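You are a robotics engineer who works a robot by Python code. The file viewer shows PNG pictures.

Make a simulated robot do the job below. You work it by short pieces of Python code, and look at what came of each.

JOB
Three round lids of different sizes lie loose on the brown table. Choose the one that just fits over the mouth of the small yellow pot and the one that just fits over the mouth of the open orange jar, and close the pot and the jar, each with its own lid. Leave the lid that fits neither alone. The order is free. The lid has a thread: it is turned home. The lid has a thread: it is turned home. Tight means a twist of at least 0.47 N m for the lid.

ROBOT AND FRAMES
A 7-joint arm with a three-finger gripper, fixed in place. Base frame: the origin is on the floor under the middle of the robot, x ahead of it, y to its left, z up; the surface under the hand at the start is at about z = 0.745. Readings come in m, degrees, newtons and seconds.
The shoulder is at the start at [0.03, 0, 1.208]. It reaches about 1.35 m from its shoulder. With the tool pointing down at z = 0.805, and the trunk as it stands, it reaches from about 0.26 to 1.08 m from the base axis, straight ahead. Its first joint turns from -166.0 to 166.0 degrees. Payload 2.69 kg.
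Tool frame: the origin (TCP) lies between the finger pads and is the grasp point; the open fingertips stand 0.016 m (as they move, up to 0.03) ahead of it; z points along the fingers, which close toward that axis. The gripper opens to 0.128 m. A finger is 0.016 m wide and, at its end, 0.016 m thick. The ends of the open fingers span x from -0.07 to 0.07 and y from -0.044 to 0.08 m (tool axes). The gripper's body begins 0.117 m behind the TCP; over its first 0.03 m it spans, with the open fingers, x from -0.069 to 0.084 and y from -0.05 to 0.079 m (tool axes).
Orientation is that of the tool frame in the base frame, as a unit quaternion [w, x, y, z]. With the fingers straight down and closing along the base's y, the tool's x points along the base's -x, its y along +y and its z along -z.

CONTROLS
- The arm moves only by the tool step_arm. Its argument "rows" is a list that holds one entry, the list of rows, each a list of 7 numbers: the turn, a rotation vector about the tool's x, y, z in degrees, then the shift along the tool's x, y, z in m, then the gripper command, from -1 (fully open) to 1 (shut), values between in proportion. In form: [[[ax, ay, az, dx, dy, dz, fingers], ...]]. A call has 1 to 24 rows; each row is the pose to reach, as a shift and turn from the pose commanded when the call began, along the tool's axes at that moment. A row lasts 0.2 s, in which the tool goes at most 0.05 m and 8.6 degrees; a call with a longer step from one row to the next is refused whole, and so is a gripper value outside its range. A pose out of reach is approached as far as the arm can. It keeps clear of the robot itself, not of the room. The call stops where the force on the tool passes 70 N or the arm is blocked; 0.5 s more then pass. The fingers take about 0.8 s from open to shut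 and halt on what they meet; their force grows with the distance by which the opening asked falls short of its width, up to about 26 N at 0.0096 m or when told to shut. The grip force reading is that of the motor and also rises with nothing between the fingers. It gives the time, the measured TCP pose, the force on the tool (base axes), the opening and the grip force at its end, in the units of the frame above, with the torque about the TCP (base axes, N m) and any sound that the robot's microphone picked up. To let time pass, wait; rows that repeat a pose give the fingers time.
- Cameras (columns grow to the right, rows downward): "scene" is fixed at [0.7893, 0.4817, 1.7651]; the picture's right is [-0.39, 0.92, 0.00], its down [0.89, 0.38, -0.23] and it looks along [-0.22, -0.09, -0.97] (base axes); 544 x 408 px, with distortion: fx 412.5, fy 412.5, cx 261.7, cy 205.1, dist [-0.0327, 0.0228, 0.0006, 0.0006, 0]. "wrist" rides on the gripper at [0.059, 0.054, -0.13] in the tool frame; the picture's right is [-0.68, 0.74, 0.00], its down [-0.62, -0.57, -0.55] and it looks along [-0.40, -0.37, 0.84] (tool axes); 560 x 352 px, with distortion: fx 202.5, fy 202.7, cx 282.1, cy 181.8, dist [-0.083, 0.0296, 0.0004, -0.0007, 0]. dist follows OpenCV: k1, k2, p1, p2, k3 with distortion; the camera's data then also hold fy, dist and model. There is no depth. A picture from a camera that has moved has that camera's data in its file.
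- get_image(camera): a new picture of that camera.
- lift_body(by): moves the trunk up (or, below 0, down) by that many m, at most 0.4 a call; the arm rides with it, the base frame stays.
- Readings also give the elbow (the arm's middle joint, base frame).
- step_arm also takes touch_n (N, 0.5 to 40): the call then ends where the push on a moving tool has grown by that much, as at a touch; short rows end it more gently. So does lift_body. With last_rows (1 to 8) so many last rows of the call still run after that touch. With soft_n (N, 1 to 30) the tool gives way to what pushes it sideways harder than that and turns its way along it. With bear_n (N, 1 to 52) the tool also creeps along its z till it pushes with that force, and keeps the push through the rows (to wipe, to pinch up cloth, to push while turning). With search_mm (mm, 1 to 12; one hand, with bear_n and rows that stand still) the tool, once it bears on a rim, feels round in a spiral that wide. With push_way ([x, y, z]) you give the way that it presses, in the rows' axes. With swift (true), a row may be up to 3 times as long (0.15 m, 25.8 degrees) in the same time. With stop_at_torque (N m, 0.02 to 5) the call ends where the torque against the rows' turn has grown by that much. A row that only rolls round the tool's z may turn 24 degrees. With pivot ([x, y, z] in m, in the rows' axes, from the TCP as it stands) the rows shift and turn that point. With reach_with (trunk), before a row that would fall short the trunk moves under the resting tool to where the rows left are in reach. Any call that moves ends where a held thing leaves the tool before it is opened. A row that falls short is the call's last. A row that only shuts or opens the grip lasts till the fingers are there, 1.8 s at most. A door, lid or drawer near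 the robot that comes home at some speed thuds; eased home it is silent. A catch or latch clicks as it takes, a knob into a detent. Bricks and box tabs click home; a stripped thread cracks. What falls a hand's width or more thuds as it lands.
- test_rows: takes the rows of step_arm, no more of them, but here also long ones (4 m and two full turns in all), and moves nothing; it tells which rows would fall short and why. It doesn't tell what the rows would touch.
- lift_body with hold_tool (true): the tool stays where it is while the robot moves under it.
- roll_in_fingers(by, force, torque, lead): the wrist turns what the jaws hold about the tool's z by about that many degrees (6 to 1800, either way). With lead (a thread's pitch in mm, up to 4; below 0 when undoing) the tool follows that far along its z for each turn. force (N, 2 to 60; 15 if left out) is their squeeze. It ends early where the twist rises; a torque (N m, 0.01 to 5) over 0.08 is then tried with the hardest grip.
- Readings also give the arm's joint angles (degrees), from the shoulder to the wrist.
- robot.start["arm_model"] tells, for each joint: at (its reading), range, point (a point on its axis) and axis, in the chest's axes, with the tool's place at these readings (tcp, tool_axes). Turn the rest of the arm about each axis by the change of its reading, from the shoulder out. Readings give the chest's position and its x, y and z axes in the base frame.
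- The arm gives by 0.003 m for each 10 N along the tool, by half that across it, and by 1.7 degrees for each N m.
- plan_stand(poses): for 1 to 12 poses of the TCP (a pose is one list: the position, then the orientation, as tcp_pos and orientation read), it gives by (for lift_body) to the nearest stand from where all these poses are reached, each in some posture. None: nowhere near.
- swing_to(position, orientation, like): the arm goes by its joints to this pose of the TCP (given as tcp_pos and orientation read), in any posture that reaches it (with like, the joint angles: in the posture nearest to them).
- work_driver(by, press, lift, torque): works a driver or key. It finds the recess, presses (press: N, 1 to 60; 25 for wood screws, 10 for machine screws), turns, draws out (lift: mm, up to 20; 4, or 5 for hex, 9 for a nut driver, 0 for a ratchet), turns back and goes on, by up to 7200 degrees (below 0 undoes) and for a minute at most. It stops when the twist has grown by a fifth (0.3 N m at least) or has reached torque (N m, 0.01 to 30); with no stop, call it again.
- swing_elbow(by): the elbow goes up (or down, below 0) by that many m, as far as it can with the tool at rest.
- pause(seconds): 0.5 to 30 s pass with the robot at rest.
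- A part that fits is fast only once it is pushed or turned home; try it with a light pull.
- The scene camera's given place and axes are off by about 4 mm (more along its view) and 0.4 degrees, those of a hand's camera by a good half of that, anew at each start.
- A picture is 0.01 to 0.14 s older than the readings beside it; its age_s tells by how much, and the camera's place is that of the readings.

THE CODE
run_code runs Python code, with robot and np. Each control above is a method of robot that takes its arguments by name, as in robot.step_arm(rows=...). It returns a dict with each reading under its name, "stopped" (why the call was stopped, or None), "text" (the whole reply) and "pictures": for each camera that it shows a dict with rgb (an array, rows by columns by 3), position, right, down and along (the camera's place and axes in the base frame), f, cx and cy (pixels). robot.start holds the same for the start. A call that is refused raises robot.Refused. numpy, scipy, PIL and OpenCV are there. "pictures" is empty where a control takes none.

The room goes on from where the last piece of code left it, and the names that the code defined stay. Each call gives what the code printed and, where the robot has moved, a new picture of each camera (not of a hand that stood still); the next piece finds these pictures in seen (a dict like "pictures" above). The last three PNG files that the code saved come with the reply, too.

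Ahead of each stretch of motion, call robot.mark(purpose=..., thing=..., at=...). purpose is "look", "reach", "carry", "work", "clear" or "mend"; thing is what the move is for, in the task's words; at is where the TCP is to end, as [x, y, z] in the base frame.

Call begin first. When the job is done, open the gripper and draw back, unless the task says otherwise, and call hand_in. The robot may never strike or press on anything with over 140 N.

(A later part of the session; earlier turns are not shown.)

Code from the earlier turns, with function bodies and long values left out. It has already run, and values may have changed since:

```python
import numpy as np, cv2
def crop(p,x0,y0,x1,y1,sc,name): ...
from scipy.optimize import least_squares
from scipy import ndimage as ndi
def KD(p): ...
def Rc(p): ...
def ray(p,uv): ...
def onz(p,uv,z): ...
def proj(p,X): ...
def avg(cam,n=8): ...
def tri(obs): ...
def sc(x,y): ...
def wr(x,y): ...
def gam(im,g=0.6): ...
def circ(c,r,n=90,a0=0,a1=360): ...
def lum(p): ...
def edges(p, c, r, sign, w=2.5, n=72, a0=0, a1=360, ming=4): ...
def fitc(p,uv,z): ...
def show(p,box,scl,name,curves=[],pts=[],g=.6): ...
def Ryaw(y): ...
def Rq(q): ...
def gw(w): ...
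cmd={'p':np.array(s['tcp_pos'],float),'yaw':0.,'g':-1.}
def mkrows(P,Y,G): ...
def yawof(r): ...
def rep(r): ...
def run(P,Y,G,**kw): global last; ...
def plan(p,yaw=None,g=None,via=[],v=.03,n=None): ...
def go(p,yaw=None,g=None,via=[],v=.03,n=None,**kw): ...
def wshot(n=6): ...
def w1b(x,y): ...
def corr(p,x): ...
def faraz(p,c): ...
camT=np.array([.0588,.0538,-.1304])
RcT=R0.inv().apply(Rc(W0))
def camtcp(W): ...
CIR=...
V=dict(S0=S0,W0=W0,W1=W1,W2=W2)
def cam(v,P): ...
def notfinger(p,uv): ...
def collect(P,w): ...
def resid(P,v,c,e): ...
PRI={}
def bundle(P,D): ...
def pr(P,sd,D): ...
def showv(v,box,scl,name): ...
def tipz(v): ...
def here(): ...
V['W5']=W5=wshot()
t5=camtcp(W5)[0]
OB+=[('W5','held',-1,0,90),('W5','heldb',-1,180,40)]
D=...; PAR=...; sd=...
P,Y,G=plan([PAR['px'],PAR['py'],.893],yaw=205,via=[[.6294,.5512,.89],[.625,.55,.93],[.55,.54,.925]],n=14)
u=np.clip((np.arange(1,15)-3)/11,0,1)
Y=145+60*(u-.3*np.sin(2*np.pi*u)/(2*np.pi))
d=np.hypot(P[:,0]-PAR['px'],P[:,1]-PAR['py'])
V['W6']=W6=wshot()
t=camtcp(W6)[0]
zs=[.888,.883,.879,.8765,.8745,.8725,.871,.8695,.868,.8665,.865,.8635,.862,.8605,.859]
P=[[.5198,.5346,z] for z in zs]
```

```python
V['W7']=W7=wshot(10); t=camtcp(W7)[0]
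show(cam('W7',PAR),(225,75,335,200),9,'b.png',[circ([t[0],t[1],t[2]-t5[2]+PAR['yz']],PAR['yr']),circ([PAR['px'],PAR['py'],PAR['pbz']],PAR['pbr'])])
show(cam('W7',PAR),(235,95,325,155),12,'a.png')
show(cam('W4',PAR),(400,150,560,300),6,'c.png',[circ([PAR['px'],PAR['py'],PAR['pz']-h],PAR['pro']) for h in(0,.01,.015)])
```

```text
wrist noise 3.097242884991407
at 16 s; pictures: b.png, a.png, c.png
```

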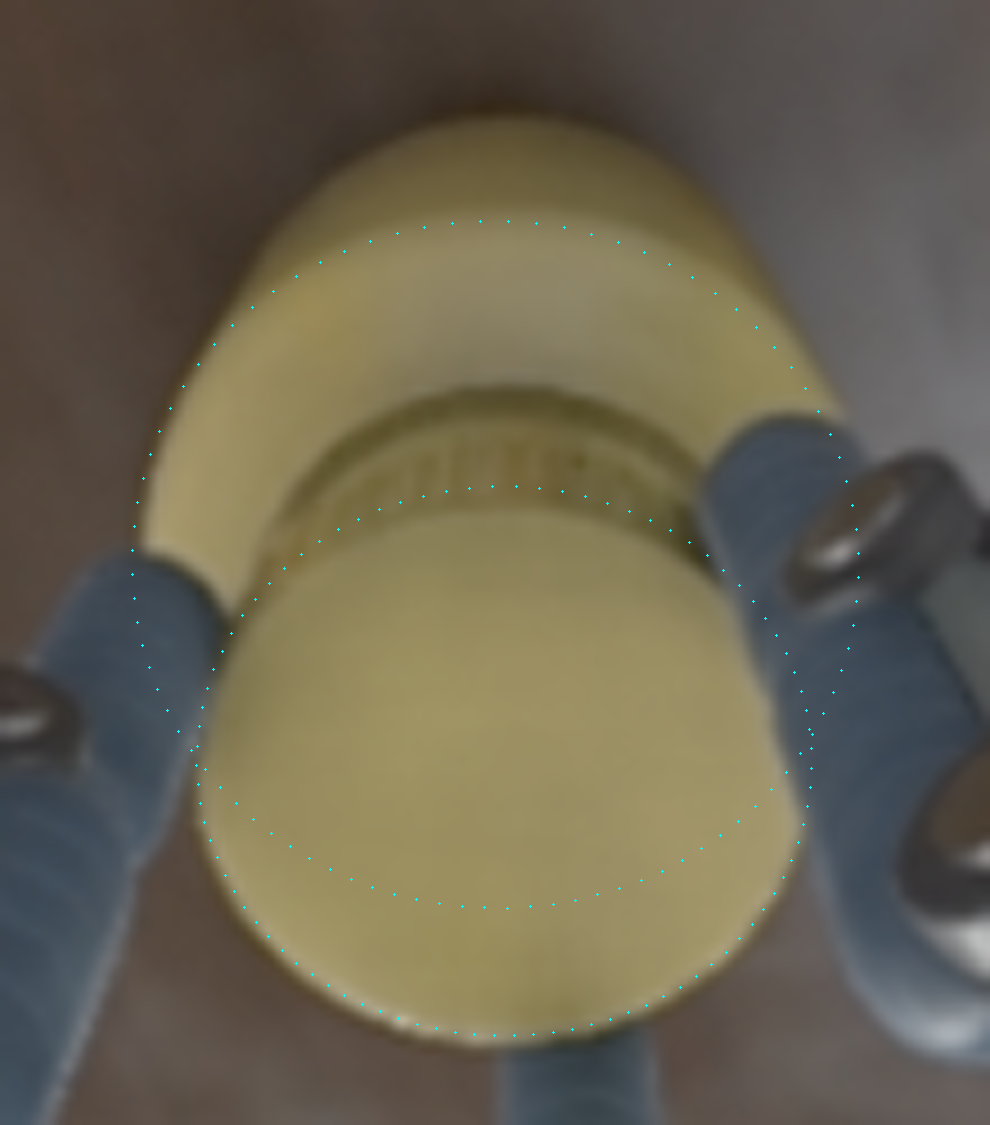

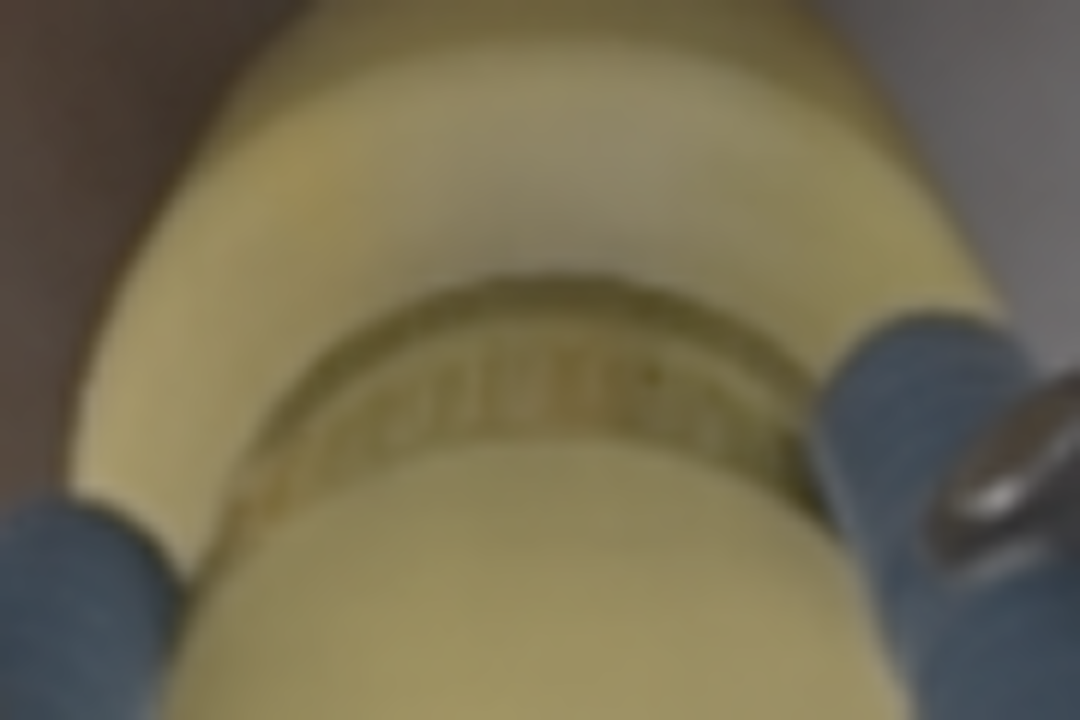

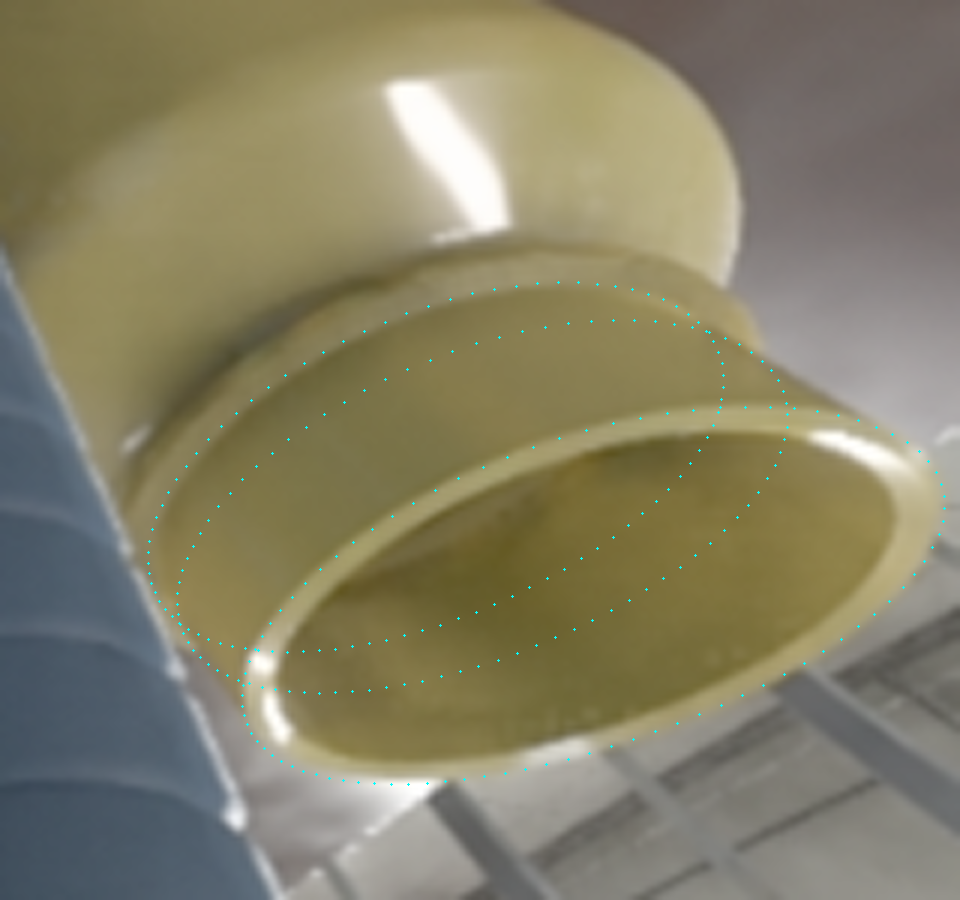

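```python
robot.mark(purpose='work',thing='seat the yellow lid on the small yellow pot and screw it tight',at=[.5204,.5349,.862])
cmd['p']=np.array([.5198,.5346,.872])
r=run([[.5198,.5356,.872]]*5,[205]*5,[1]*5,bear_n=8)
print(here())
```

```text
t 17.3 p [0.5196, 0.5354, 0.8723] yaw 205.1 tilt [ 0.25 -0.06] F [-0.2, -2.5, 7.9] T [-0.13, -0.19, -0.05] w 0.0543 gf 22.7 stop None j [-47.6, 28.8, 32.4, 83.7, -0.3, 35.0, -157.2]
   > mean force: [-0.19, -2.65, 7.99]
   > joints allow a turn about the tool's z of: [330.0, -10.0]
(array([0.5192, 0.5348, 0.8731]), np.float64(-155.03), array([0.2 , 0.01]))
at 17 s; pictures: scene, wrist
```

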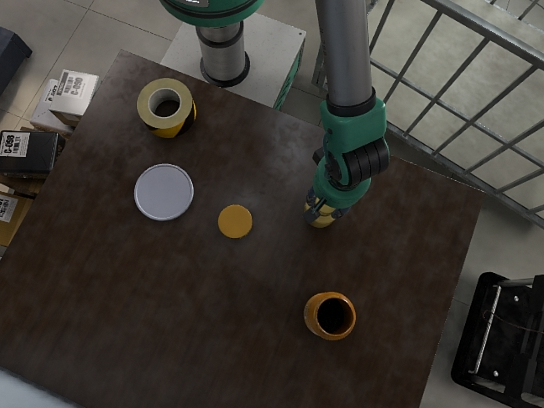

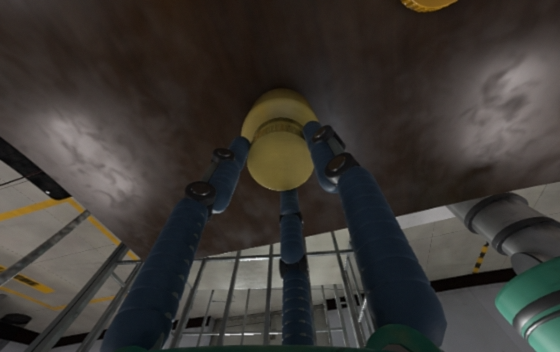

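```python
P=[[.5198+.0016*u,.5356-.0009*u,.872] for u in(.33,.66,1,1,1,1,1)]
r=run(P,[205]*7,[1]*7,bear_n=5)
print(here())
```

```text
t 18.9 p [0.5219, 0.5338, 0.8738] yaw 205.2 tilt [0.09 0.14] F [-1.5, -0.4, 6.4] T [-0.03, -0.08, -0.03] w 0.0543 gf 22.5 stop None j [-47.5, 28.8, 32.4, 83.7, 0.1, 35.0, -157.7]
   > mean force: [-0.78, -0.03, 5.1]
   > joints allow a turn about the tool's z of: [330.0, -10.0]
(array([0.5205, 0.5354, 0.8721]), np.float64(-154.89), array([0.08, 0.11]))
at 19 s; pictures: scene, wrist
```

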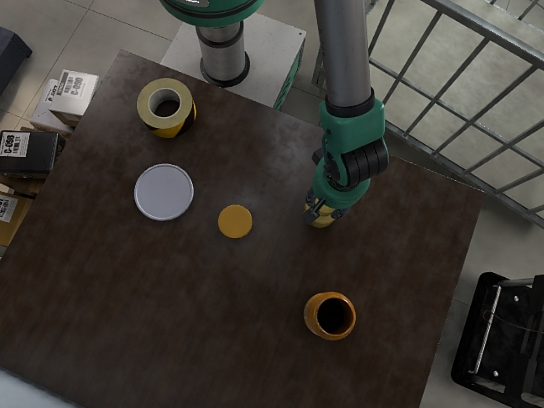

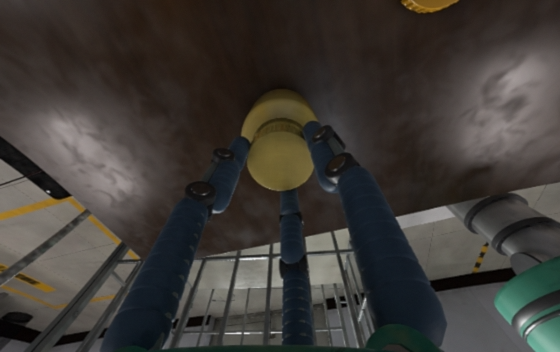

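```python
V['W8']=W8=wshot(10)
def shift(A,B,box):
    x0,y0,x1,y1=box; a=lum(A)[y0:y1,x0:x1].astype(np.float32); b=lum(B).astype(np.float32)
    M=np.array([[1,0,x0],[0,1,y0]],np.float32)
    try: cc,M=cv2.findTransformECC(a,b,M,cv2.MOTION_TRANSLATION,(3,100,1e-5),None,3)
    except Exception as e: return None
    return (M[:,2]-[x0,y0]).round(2),round(cc,3)
for nm,b in dict(pot=(248,82,312,112),lidfar=(250,170,312,198),olid=(395,0,460,20),bead=(262,114,298,122),lidnear=(262,124,298,138)).items(): print(nm,shift(W7,W8,b))
print('lid 5->7',shift(W5,W7,(250,170,312,198)),'6->7',shift(W6,W7,(250,170,312,198)))
# everything in a tool-fixed upright frame
def toolcam(W,yaw):
    q=dict(W); R=Ryaw(yaw); q['position']=R.apply(camT); q['right'],q['down'],q['along']=R.apply(RcT); q.pop('spl',None); q['spl']=ndi.spline_filter(lum(q))
    return corr(q,np.array([PAR['w%d'%i] for i in range(6)]))
def fitfix(p,uv,z,r,c0=[0,0]):
    X=onz(p,uv,z)[:,:2]; f=lambda q: np.linalg.norm(X-q,axis=1)-r
    s_=least_squares(f,c0,loss='soft_l1',f_scale=.0002); return (s_.x*1e3).round(2),(np.std(s_.fun)*1e3).round(2),len(uv)
for nm,W,z in(('5',W5,.7757),('6',W6,.893),('7',W7,.8727),('8',W8,.8727)):
    p=toolcam(W,205); a=faraz(p,[0,0]); e=notfinger(p,edges(p,[0,0,-.0165],.028,-1,2,60,a-95,a+95)); print(nm,'lid',fitfix(p,e,-.0165,.028),fitc(p,e,-.0165))
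p=toolcam(W8,205)
show(p,(230,80,330,160),11,'a.png',[circ([0,0,.745-.8727],.0408),circ([0,0,.8295-.8727],.0275),circ([0,0,-.0307],.028)])
show(cam('W4',PAR),(350,110,560,300),5,'c.png',[circ([PAR['px'],PAR['py'],z],r_) for z,r_ in((.745,.0408),(.81,.0408),(.8295,.0275))])
show(W5,(230,100,330,200),10,'b.png')
```

```text
wrist noise 3.156073580816342
pot (array([0.29, 0.37]), 0.999)
lidfar (array([ 0.02, -0.02]), 0.999)
olid (array([-0.38,  1.49]), 0.993)
bead (array([-0.1 , -0.15]), 0.996)
lidnear (array([0.07, 0.21]), 0.994)
lid 5->7 (array([-0.35,  0.3 ]), 0.964) 6->7 (array([0.01, 0.09]), 0.997)
5 lid (array([-0.73,  0.18]), np.float64(0.1), 39) (array([-0.0007,  0.0002,  0.028 ]), np.float64(0.0001), 39)
6 lid (array([-0.78,  0.43]), np.float64(0.13), 40) (array([-0.0008,  0.0004,  0.028 ]), np.float64(0.00013), 40)
7 lid (array([-0.79,  0.45]), np.float64(0.13), 42) (array([-0.0008,  0.0005,  0.0279]), np.float64(0.00013), 42)
8 lid (array([-0.78,  0.44]), np.float64(0.12), 42) (array([-0.0009,  0.0005,  0.0279]), np.float64(0.00012), 42)
at 19 s; pictures: a.png, c.png, b.png
```

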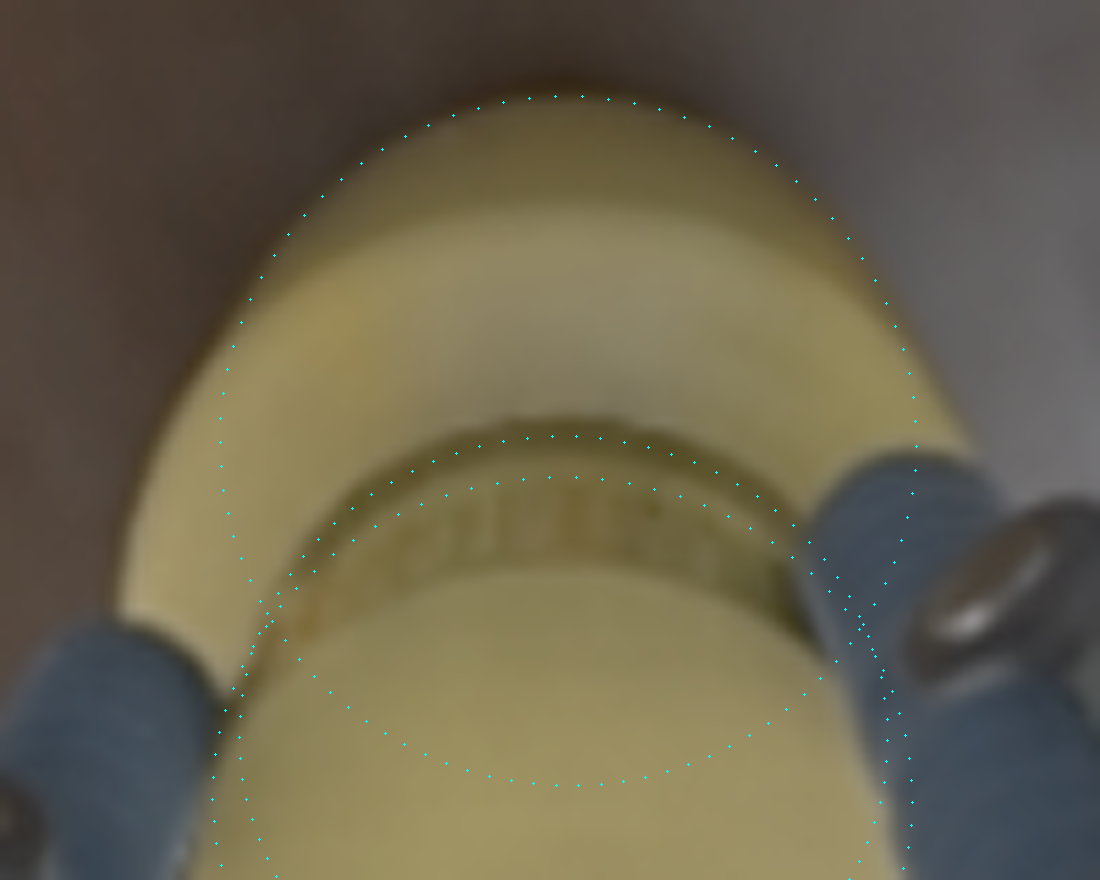

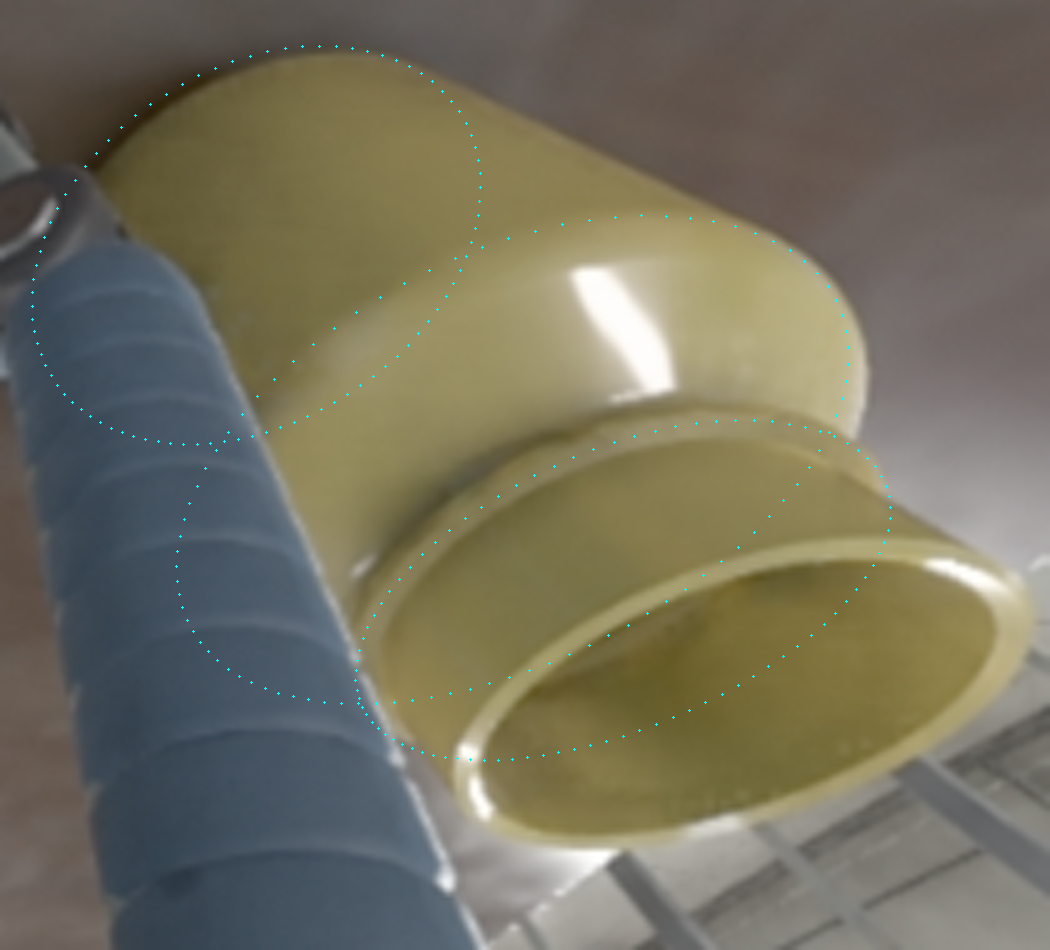

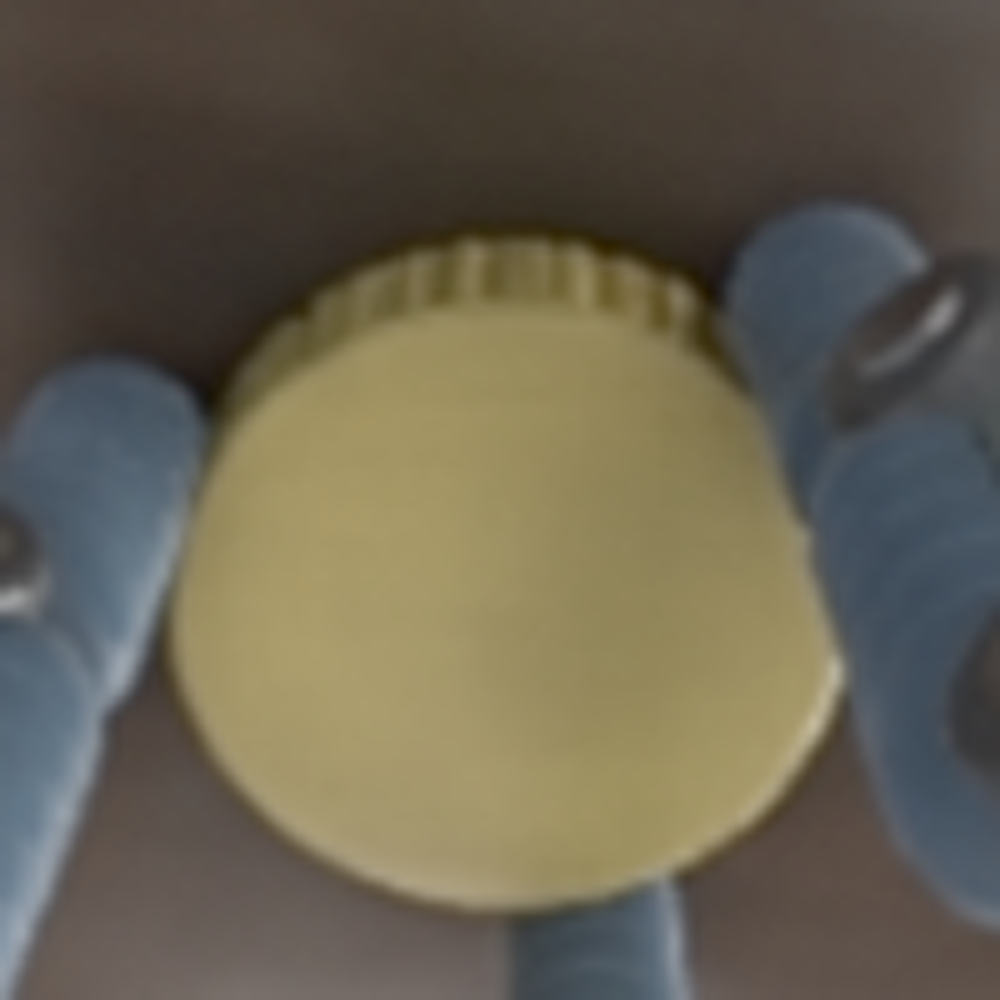

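```python
p0=cmd['p'].copy()
P=[p0+np.array([.0015,-.0003,0])*u for u in(.2,.5,.8,1,1,1,1,1)]
r=run(P,[205]*8,[1]*8,bear_n=2.5)
print(here())
W9=wshot(6)
for nm,b in dict(pot=(248,82,312,112),lidfar=(250,170,312,198),olid=(395,0,460,20),bead=(262,114,298,122),lidnear=(262,124,298,138)).items(): print(nm,shift(W8,W9,b))
```

```text
t 20.7 p [0.5231, 0.5346, 0.8732] yaw 205.0 tilt [-0.36  0.04] F [-0.7, -0.7, 1.9] T [0.01, 0.03, 0.0] w 0.0543 gf 22.7 stop None j [-47.2, 29.0, 32.3, 83.5, 0.5, 35.3, -158.2]
   > mean force: [-0.76, 0.3, 2.15]
   > joints allow a turn about the tool's z of: [330.0, -10.0]
(array([0.5229, 0.5346, 0.8736]), np.float64(-154.9), array([-0.19,  0.2 ]))
wrist noise 2.646056135298222
pot (array([-0.19,  1.98]), 0.996)
lidfar (array([0.03, 0.02]), 0.999)
olid (array([0.18, 1.72]), 0.992)
bead (array([0.11, 2.6 ]), 0.993)
lidnear (array([2.03, 0.93]), 0.915)
at 21 s; pictures: scene, wrist
```

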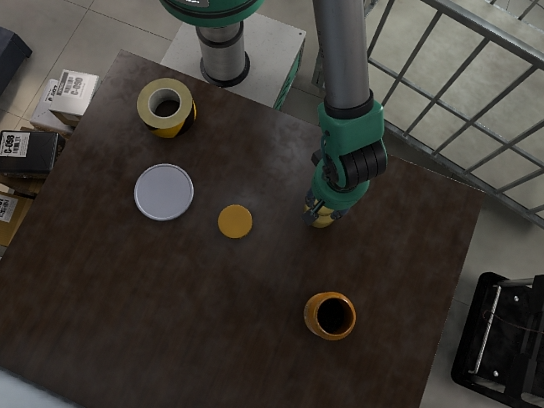

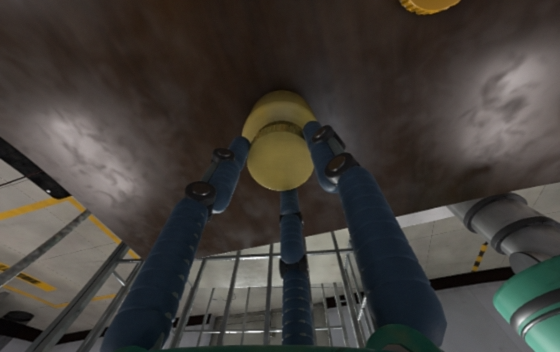

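```python
for nm,W,z in(('6',W6,.893),('7',W7,.873),('8',W8,.873),('9',W9,.873)):
    p=toolcam(W,205); a=faraz(p,[0,0])+180
    e=edges(p,[0,0,.747-z],.0408,-1,3,60,a-60,a+60); 
    e2=notfinger(p,edges(p,[0,0,.827-z],.028,1,3,60,a-45,a+45,ming=2))
    print(nm,'base',fitfix(p,e,.747-z,.0408),'bead',fitfix(p,e2,.827-z,.028))
show(p,(230,80,330,200),9,'a.png',[circ([0,0,.747-.873],.0408),circ([0,0,.827-.873],.028)],[e,e2])
show(cam('W4',PAR),(350,110,560,300),5,'c.png',[circ([PAR['px'],PAR['py'],z],r_) for z,r_ in((.747,.0408),(.827,.028))])
S1=avg('scene',4); show(S1,(280,165,370,245),10,'b.png')
```

```text
6 base (array([-0.65, -0.84]), np.float64(0.97), 57) bead (array([-0.98, -1.35]), np.float64(0.18), 60)
7 base (array([0.82, 0.05]), np.float64(1.09), 55) bead (array([ 0.33, -0.36]), np.float64(0.1), 57)
8 base (array([-0.08,  0.17]), np.float64(0.94), 57) bead (array([ 0.31, -0.23]), np.float64(0.1), 57)
9 base (array([-1.49,  0.62]), np.float64(0.42), 59) bead (array([-2.21,  0.23]), np.float64(0.08), 58)
scene noise 0.6021041423477151
at 21 s; pictures: a.png, c.png, b.png
```

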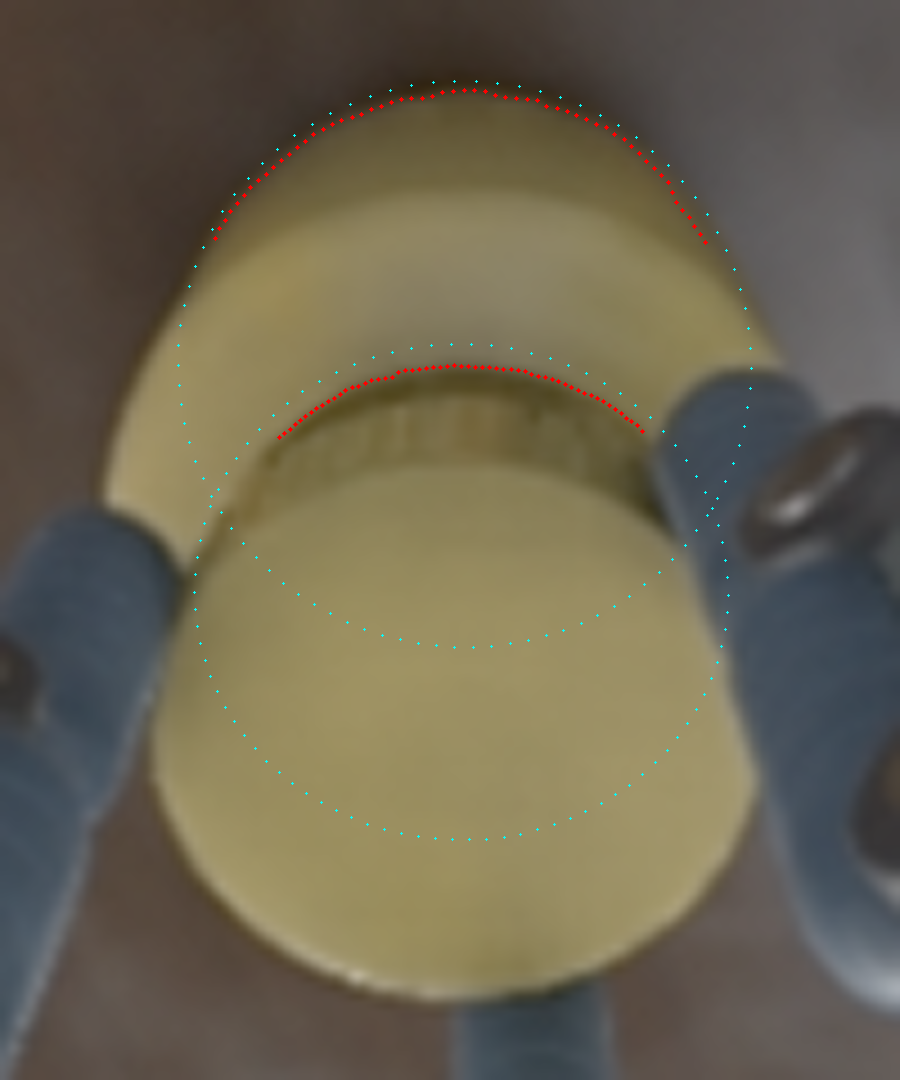

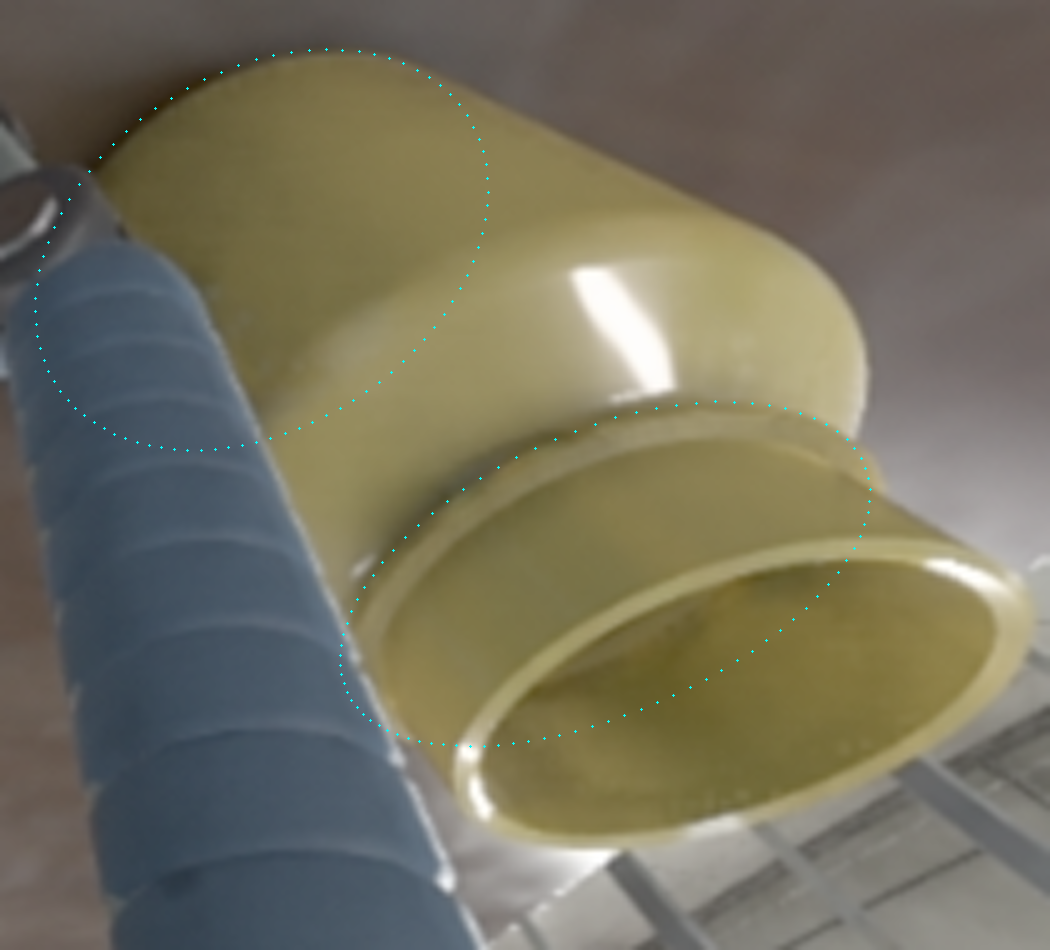

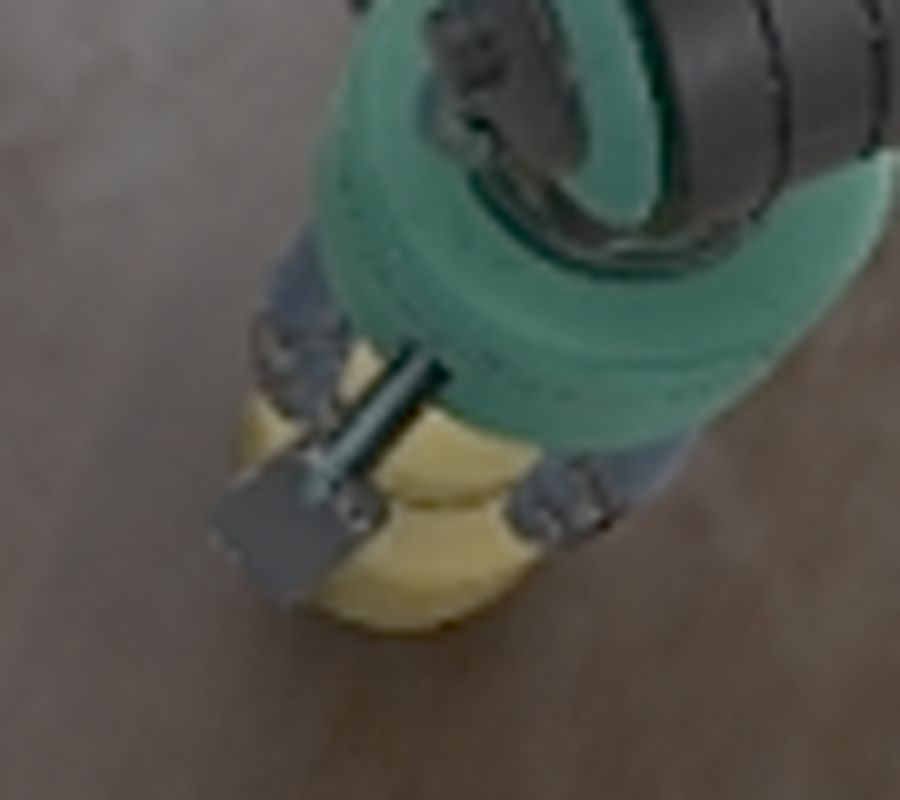

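```python
r=run([cmd['p']]*2,[205]*2,[1]*2,bear_n=9,search_mm=3)
print(here())
W10=wshot(6)
def potrel(W,z,yaw=205):
    p=toolcam(W,yaw); a=faraz(p,[0,0])
    e=notfinger(p,edges(p,[0,0,-.0165],.028,-1,3,60,a-95,a+95)); a+=180
    e1=edges(p,[0,0,.747-z],.0408,-1,3,60,a-60,a+60); 
    e2=notfinger(p,edges(p,[0,0,.827-z],.028,1,3,60,a-45,a+45,ming=2))
    print('lid',fitfix(p,e,-.0165,.028),'base',fitfix(p,e1,.747-z,.0408) if len(e1)>5 else None,'bead',fitfix(p,e2,.827-z,.028) if len(e2)>5 else None)
    show(p,(230,80,330,200),9,'a.png',[circ([0,0,.747-z],.0408),circ([0,0,.827-z],.028)],[e,e1,e2])
potrel(W10,(r['tcp_pos'][2]+camtcp(W10)[0][2])/2)
```

```text
t 35.5 p [0.5227, 0.5349, 0.8648] yaw 205.1 tilt [ 0.05 -0.22] F [-1.8, -0.6, 2.0] T [0.02, 0.04, -0.03] w 0.0543 gf 23.4 stop stopped in row 2: it sank and bears again, or is held from two sides; the commanded pose is now the measured one j [-47.4, 29.4, 32.6, 83.2, -0.1, 34.7, -157.7]
   > mean force: [-0.25, -0.64, 7.65]
   > joints allow a turn about the tool's z of: [330.0, -10.0]
   > the tool went since the first touch: [-0.0006, -0.0006, -0.0082]
   > stopped in row 2: it sank and bears again, or is held from two sides; the commanded pose is now the measured one
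(array([0.5217, 0.5336, 0.8642]), np.float64(-154.85), array([-0.04, -0.02]))
wrist noise 3.6759111325760205
lid (array([-0.82,  0.42]), np.float64(0.13), 41) base (array([-0.34,  0.91]), np.float64(0.5), 58) bead (array([-0.58,  0.48]), np.float64(0.16), 54)
at 36 s; pictures: scene, wrist, a.png
```

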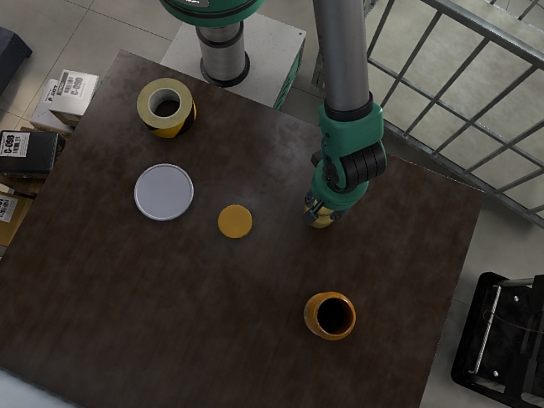

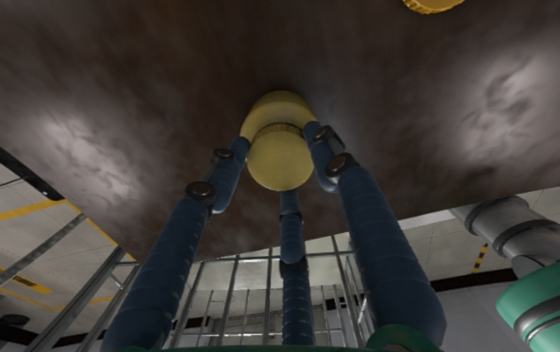

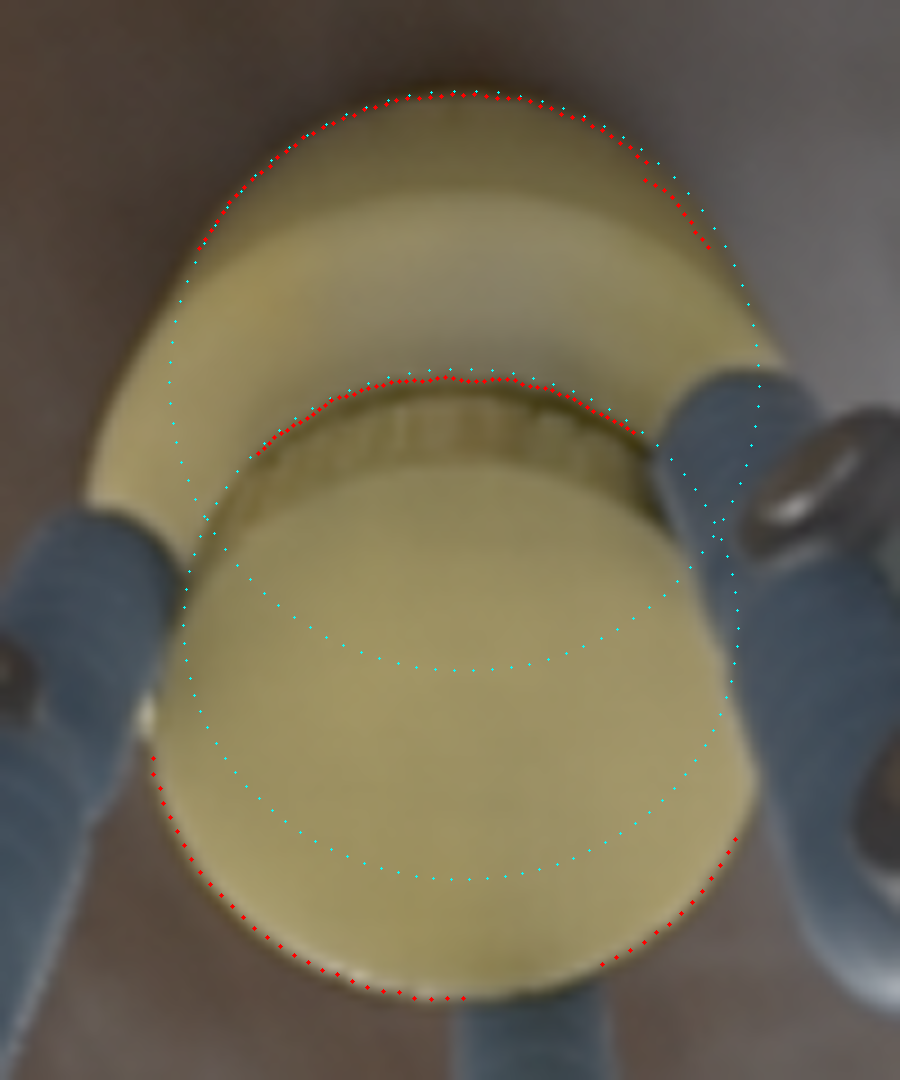

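```python
cmd['p']=np.array([.5222,.5342,.8645])
def turn(step,n,**kw):
    y0=cmd['yaw']; r=run([cmd['p']]*n,[y0-step*(i+1) for i in range(n)],[cmd['g']]*n,**kw)
    if r['stopped']: cmd['yaw']=yawof(r)
    print(here()); return r
r=turn(10,22,bear_n=12,stop_at_torque=.15)
```

```text
t 40.4 p [0.5241, 0.5356, 0.8618] yaw -14.7 tilt [-0.1   0.13] F [-1.7, 1.6, 11.2] T [-0.06, 0.06, 0.04] w 0.0543 gf 23.1 stop None j [-47.3, 29.6, 33.1, 82.6, 0.3, 34.7, 61.7]
   > joints allow a turn about the tool's z of: [110.0, -230.0]
(array([0.5235, 0.5364, 0.8621]), np.float64(-14.6), array([-0.03,  0.1 ]))
at 40 s; pictures: scene, wrist
```

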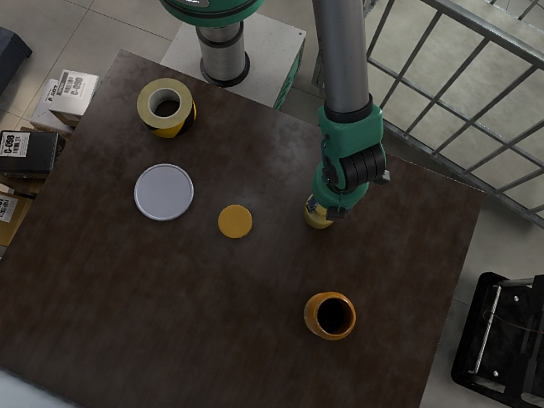

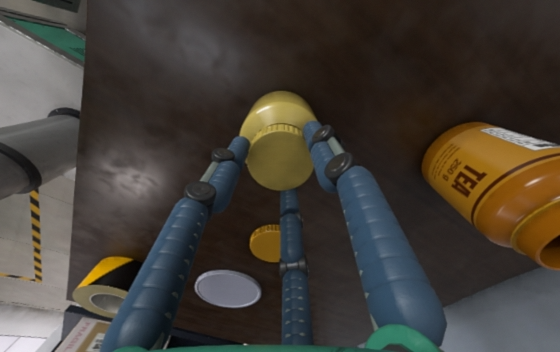

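```python
r=turn(5,20,bear_n=15,stop_at_torque=.12)
W11=wshot(6); potrel(W11,(r['tcp_pos'][2]+camtcp(W11)[0][2])/2)
```

```text
t 42.6 p [0.5226, 0.5355, 0.8636] yaw -49.3 tilt [0.05 0.1 ] F [0.4, -0.4, 2.0] T [-0.02, 0.0, 0.01] w 0.0543 gf 22.4 stop stopped in row 9: the torque grew by the amount asked; the commanded pose is now the measured one j [-47.3, 29.5, 33.1, 82.6, 0.2, 34.6, 96.4]
   > joints allow a turn about the tool's z of: [70.0, -260.0]
   > stopped in row 9: the torque grew by the amount asked; the commanded pose is now the measured one
(array([0.5237, 0.5365, 0.863 ]), np.float64(-49.11), array([0.05, 0.09]))
wrist noise 2.978816113343517
lid (array([-0.47,  0.48]), np.float64(0.08), 38) base (array([-0.64,  0.22]), np.float64(0.16), 60) bead (array([-1.06,  0.31]), np.float64(0.14), 53)
at 43 s; pictures: scene, wrist, a.png
```

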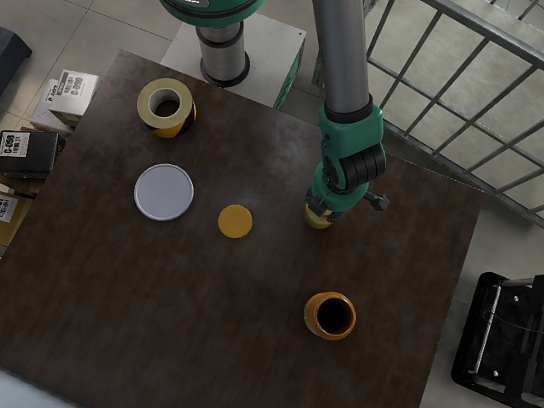

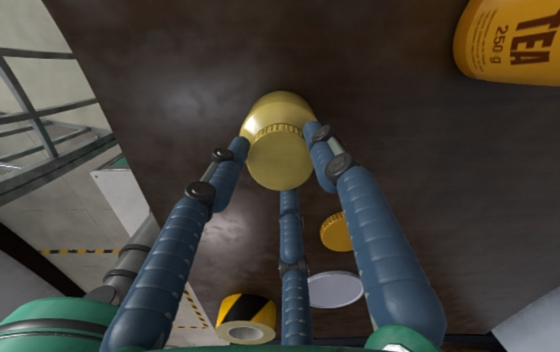

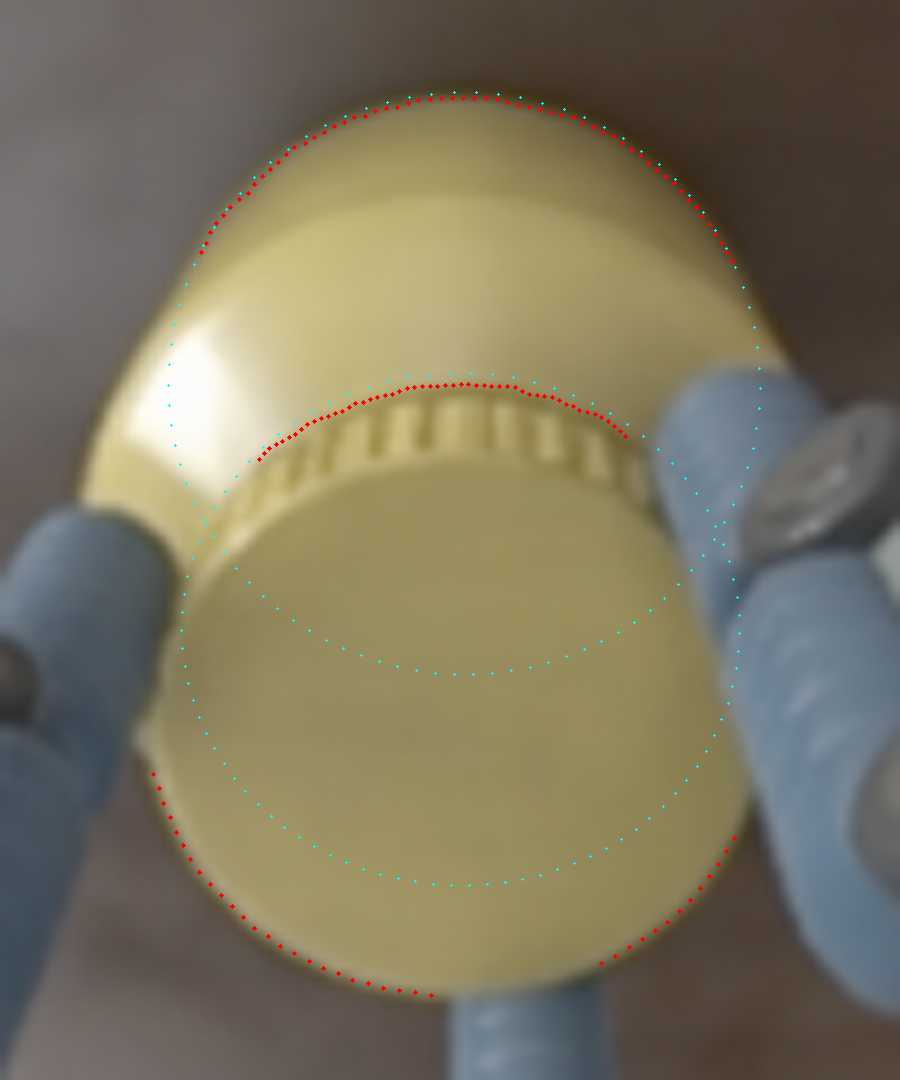

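```python
cmd['p']=np.array([.5232,.536,.863])
y0=cmd['yaw']; Y=[y0,y0]+[y0-2*(i+1) for i in range(8)]
r=run([cmd['p']]*len(Y),Y,[1]*len(Y),bear_n=28,stop_at_torque=.65)
if r['stopped']: cmd['yaw']=yawof(r)
W12=wshot(6); print(camtcp(W12)); potrel(W12,(r['tcp_pos'][2]+camtcp(W12)[0][2])/2)
```

```text
t 45.3 p [0.5271, 0.5389, 0.8617] yaw -64.5 tilt [0.21 0.55] F [-0.1, 1.0, 28.1] T [-0.14, 0.12, 0.25] w 0.0543 gf 23.1 stop None j [-47.3, 29.8, 33.1, 82.3, 0.3, 34.2, 111.6]
   > joints allow a turn about the tool's z of: [60.0, -280.0]
wrist noise 2.5780009578015437
(array([0.5266, 0.5383, 0.8615]), np.float64(-64.46), array([0.31, 0.56]))
lid (array([-0.7 ,  0.61]), np.float64(0.12), 40) base (array([-1.14,  0.33]), np.float64(0.15), 60) bead (array([-0.67,  0.02]), np.float64(0.1), 52)
at 45 s; pictures: scene, wrist, a.png
```

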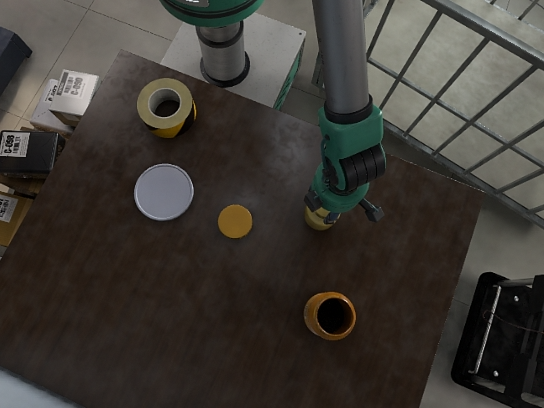

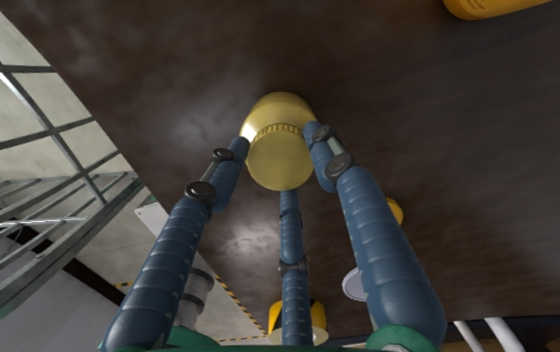

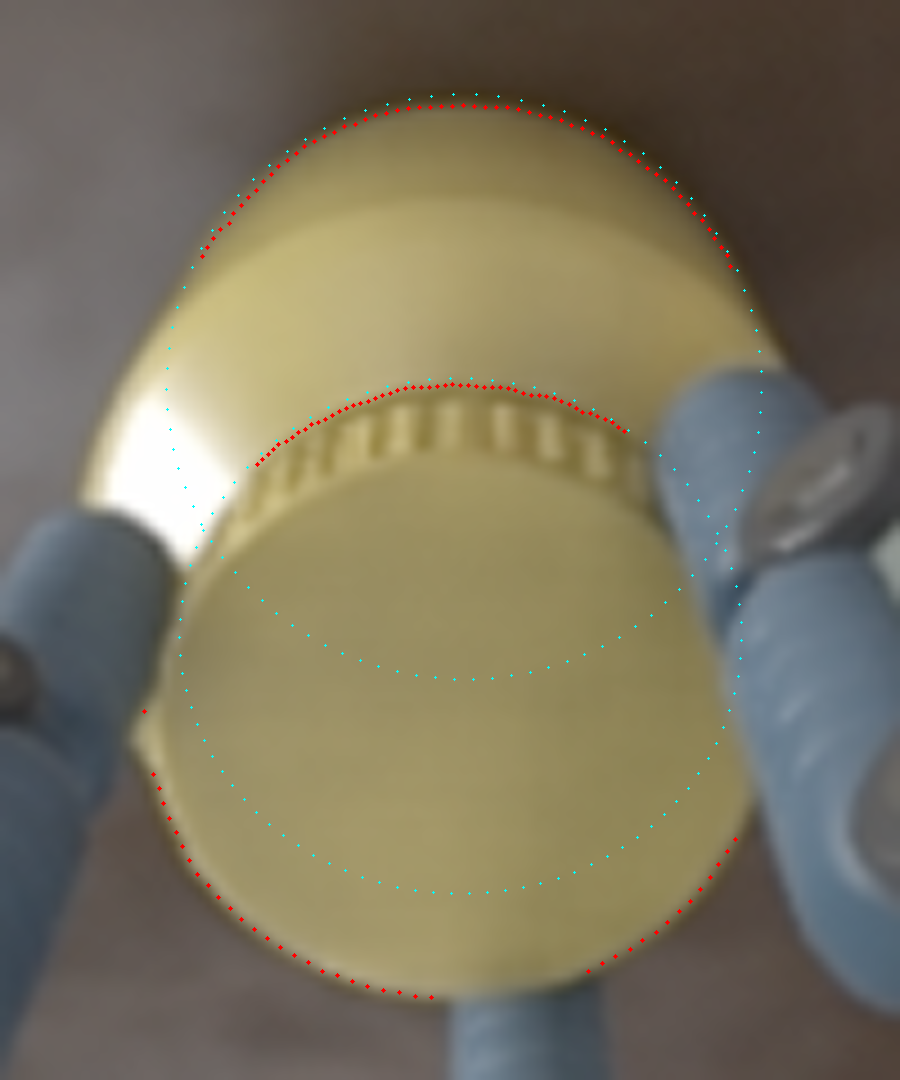

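```python
y0=cmd['yaw']
r=run([cmd['p']]*4,[y0]*4,[1]*4,bear_n=45)
W13=wshot(6); print(camtcp(W13)); potrel(W13,(r['tcp_pos'][2]+camtcp(W13)[0][2])/2)
for nm,b in dict(pot=(248,82,312,112),lidfar=(250,170,312,198),lidnear=(262,124,298,138)).items(): print(nm,shift(W12,W13,b))
```

```text
t 46.4 p [0.5266, 0.5388, 0.8506] yaw -65.1 tilt [0.12 0.19] F [-3.3, 0.1, 34.7] T [-0.32, 0.15, 0.03] w 0.0538 gf 22.7 stop None j [-47.3, 30.8, 33.2, 81.7, 0.2, 34.1, 112.3]
   > mean force: [-1.37, -0.96, 31.91]
   > joints allow a turn about the tool's z of: [60.0, -280.0]
wrist noise 4.749063316882958
(array([0.5254, 0.5381, 0.8507]), np.float64(-65.04), array([0.13, 0.24]))
Traceback (most recent call last):
  File "code19", line 10, in potrel
    print('lid',fitfix(p,e,-.0165,.028),'base',fitfix(p,e1,.747-z,.0408) if len(e1)>5 else None,'bead',fitfix(p,e2,.827-z,.028) if len(e2)>5 else None)
                ~~~~~~^^^^^^^^^^^^^^^^^
  File "code16", line 16, in fitfix
    X=onz(p,uv,z)[:,:2]; f=lambda q: np.linalg.norm(X-q,axis=1)-r
      ~~~^^^^^^^^
  File "code2", line 16, in onz
    d=ray(p,uv); o=np.array(p['position'])
  File "code2", line 12, in ray
    n=cv2.undistortPoints(np.array(uv,float).reshape(-1,1,2),K,D).reshape(-1,2)
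      ~~~~~~~~~~~~~~~~~~~^^^^^^^^^^^^^^^^^^^^^^^^^^^^^^^^^^^^^^^^
cv2.error: OpenCV(4.12.0) /io/opencv/modules/calib3d/src/undistort.dispatch.cpp:347: error: (-215:Assertion failed) CV_IS_MAT(_src) && CV_IS_MAT(_dst) && (_src->rows == 1 || _src->cols == 1) && (_dst->rows == 1 || _dst->cols == 1) && _src->cols + _src->rows - 1 == _dst->rows + _dst->cols - 1 && (CV_MAT_TYPE(_src->type) == CV_32FC2 || CV_MAT_TYPE(_src->type) == CV_64FC2) && (CV_MAT_TYPE(_dst->type) == CV_32FC2 || CV_MAT_TYPE(_dst->type) == CV_64FC2) in function 'cvUndistortPointsInternal'
at 46 s; pictures: scene, wrist
```

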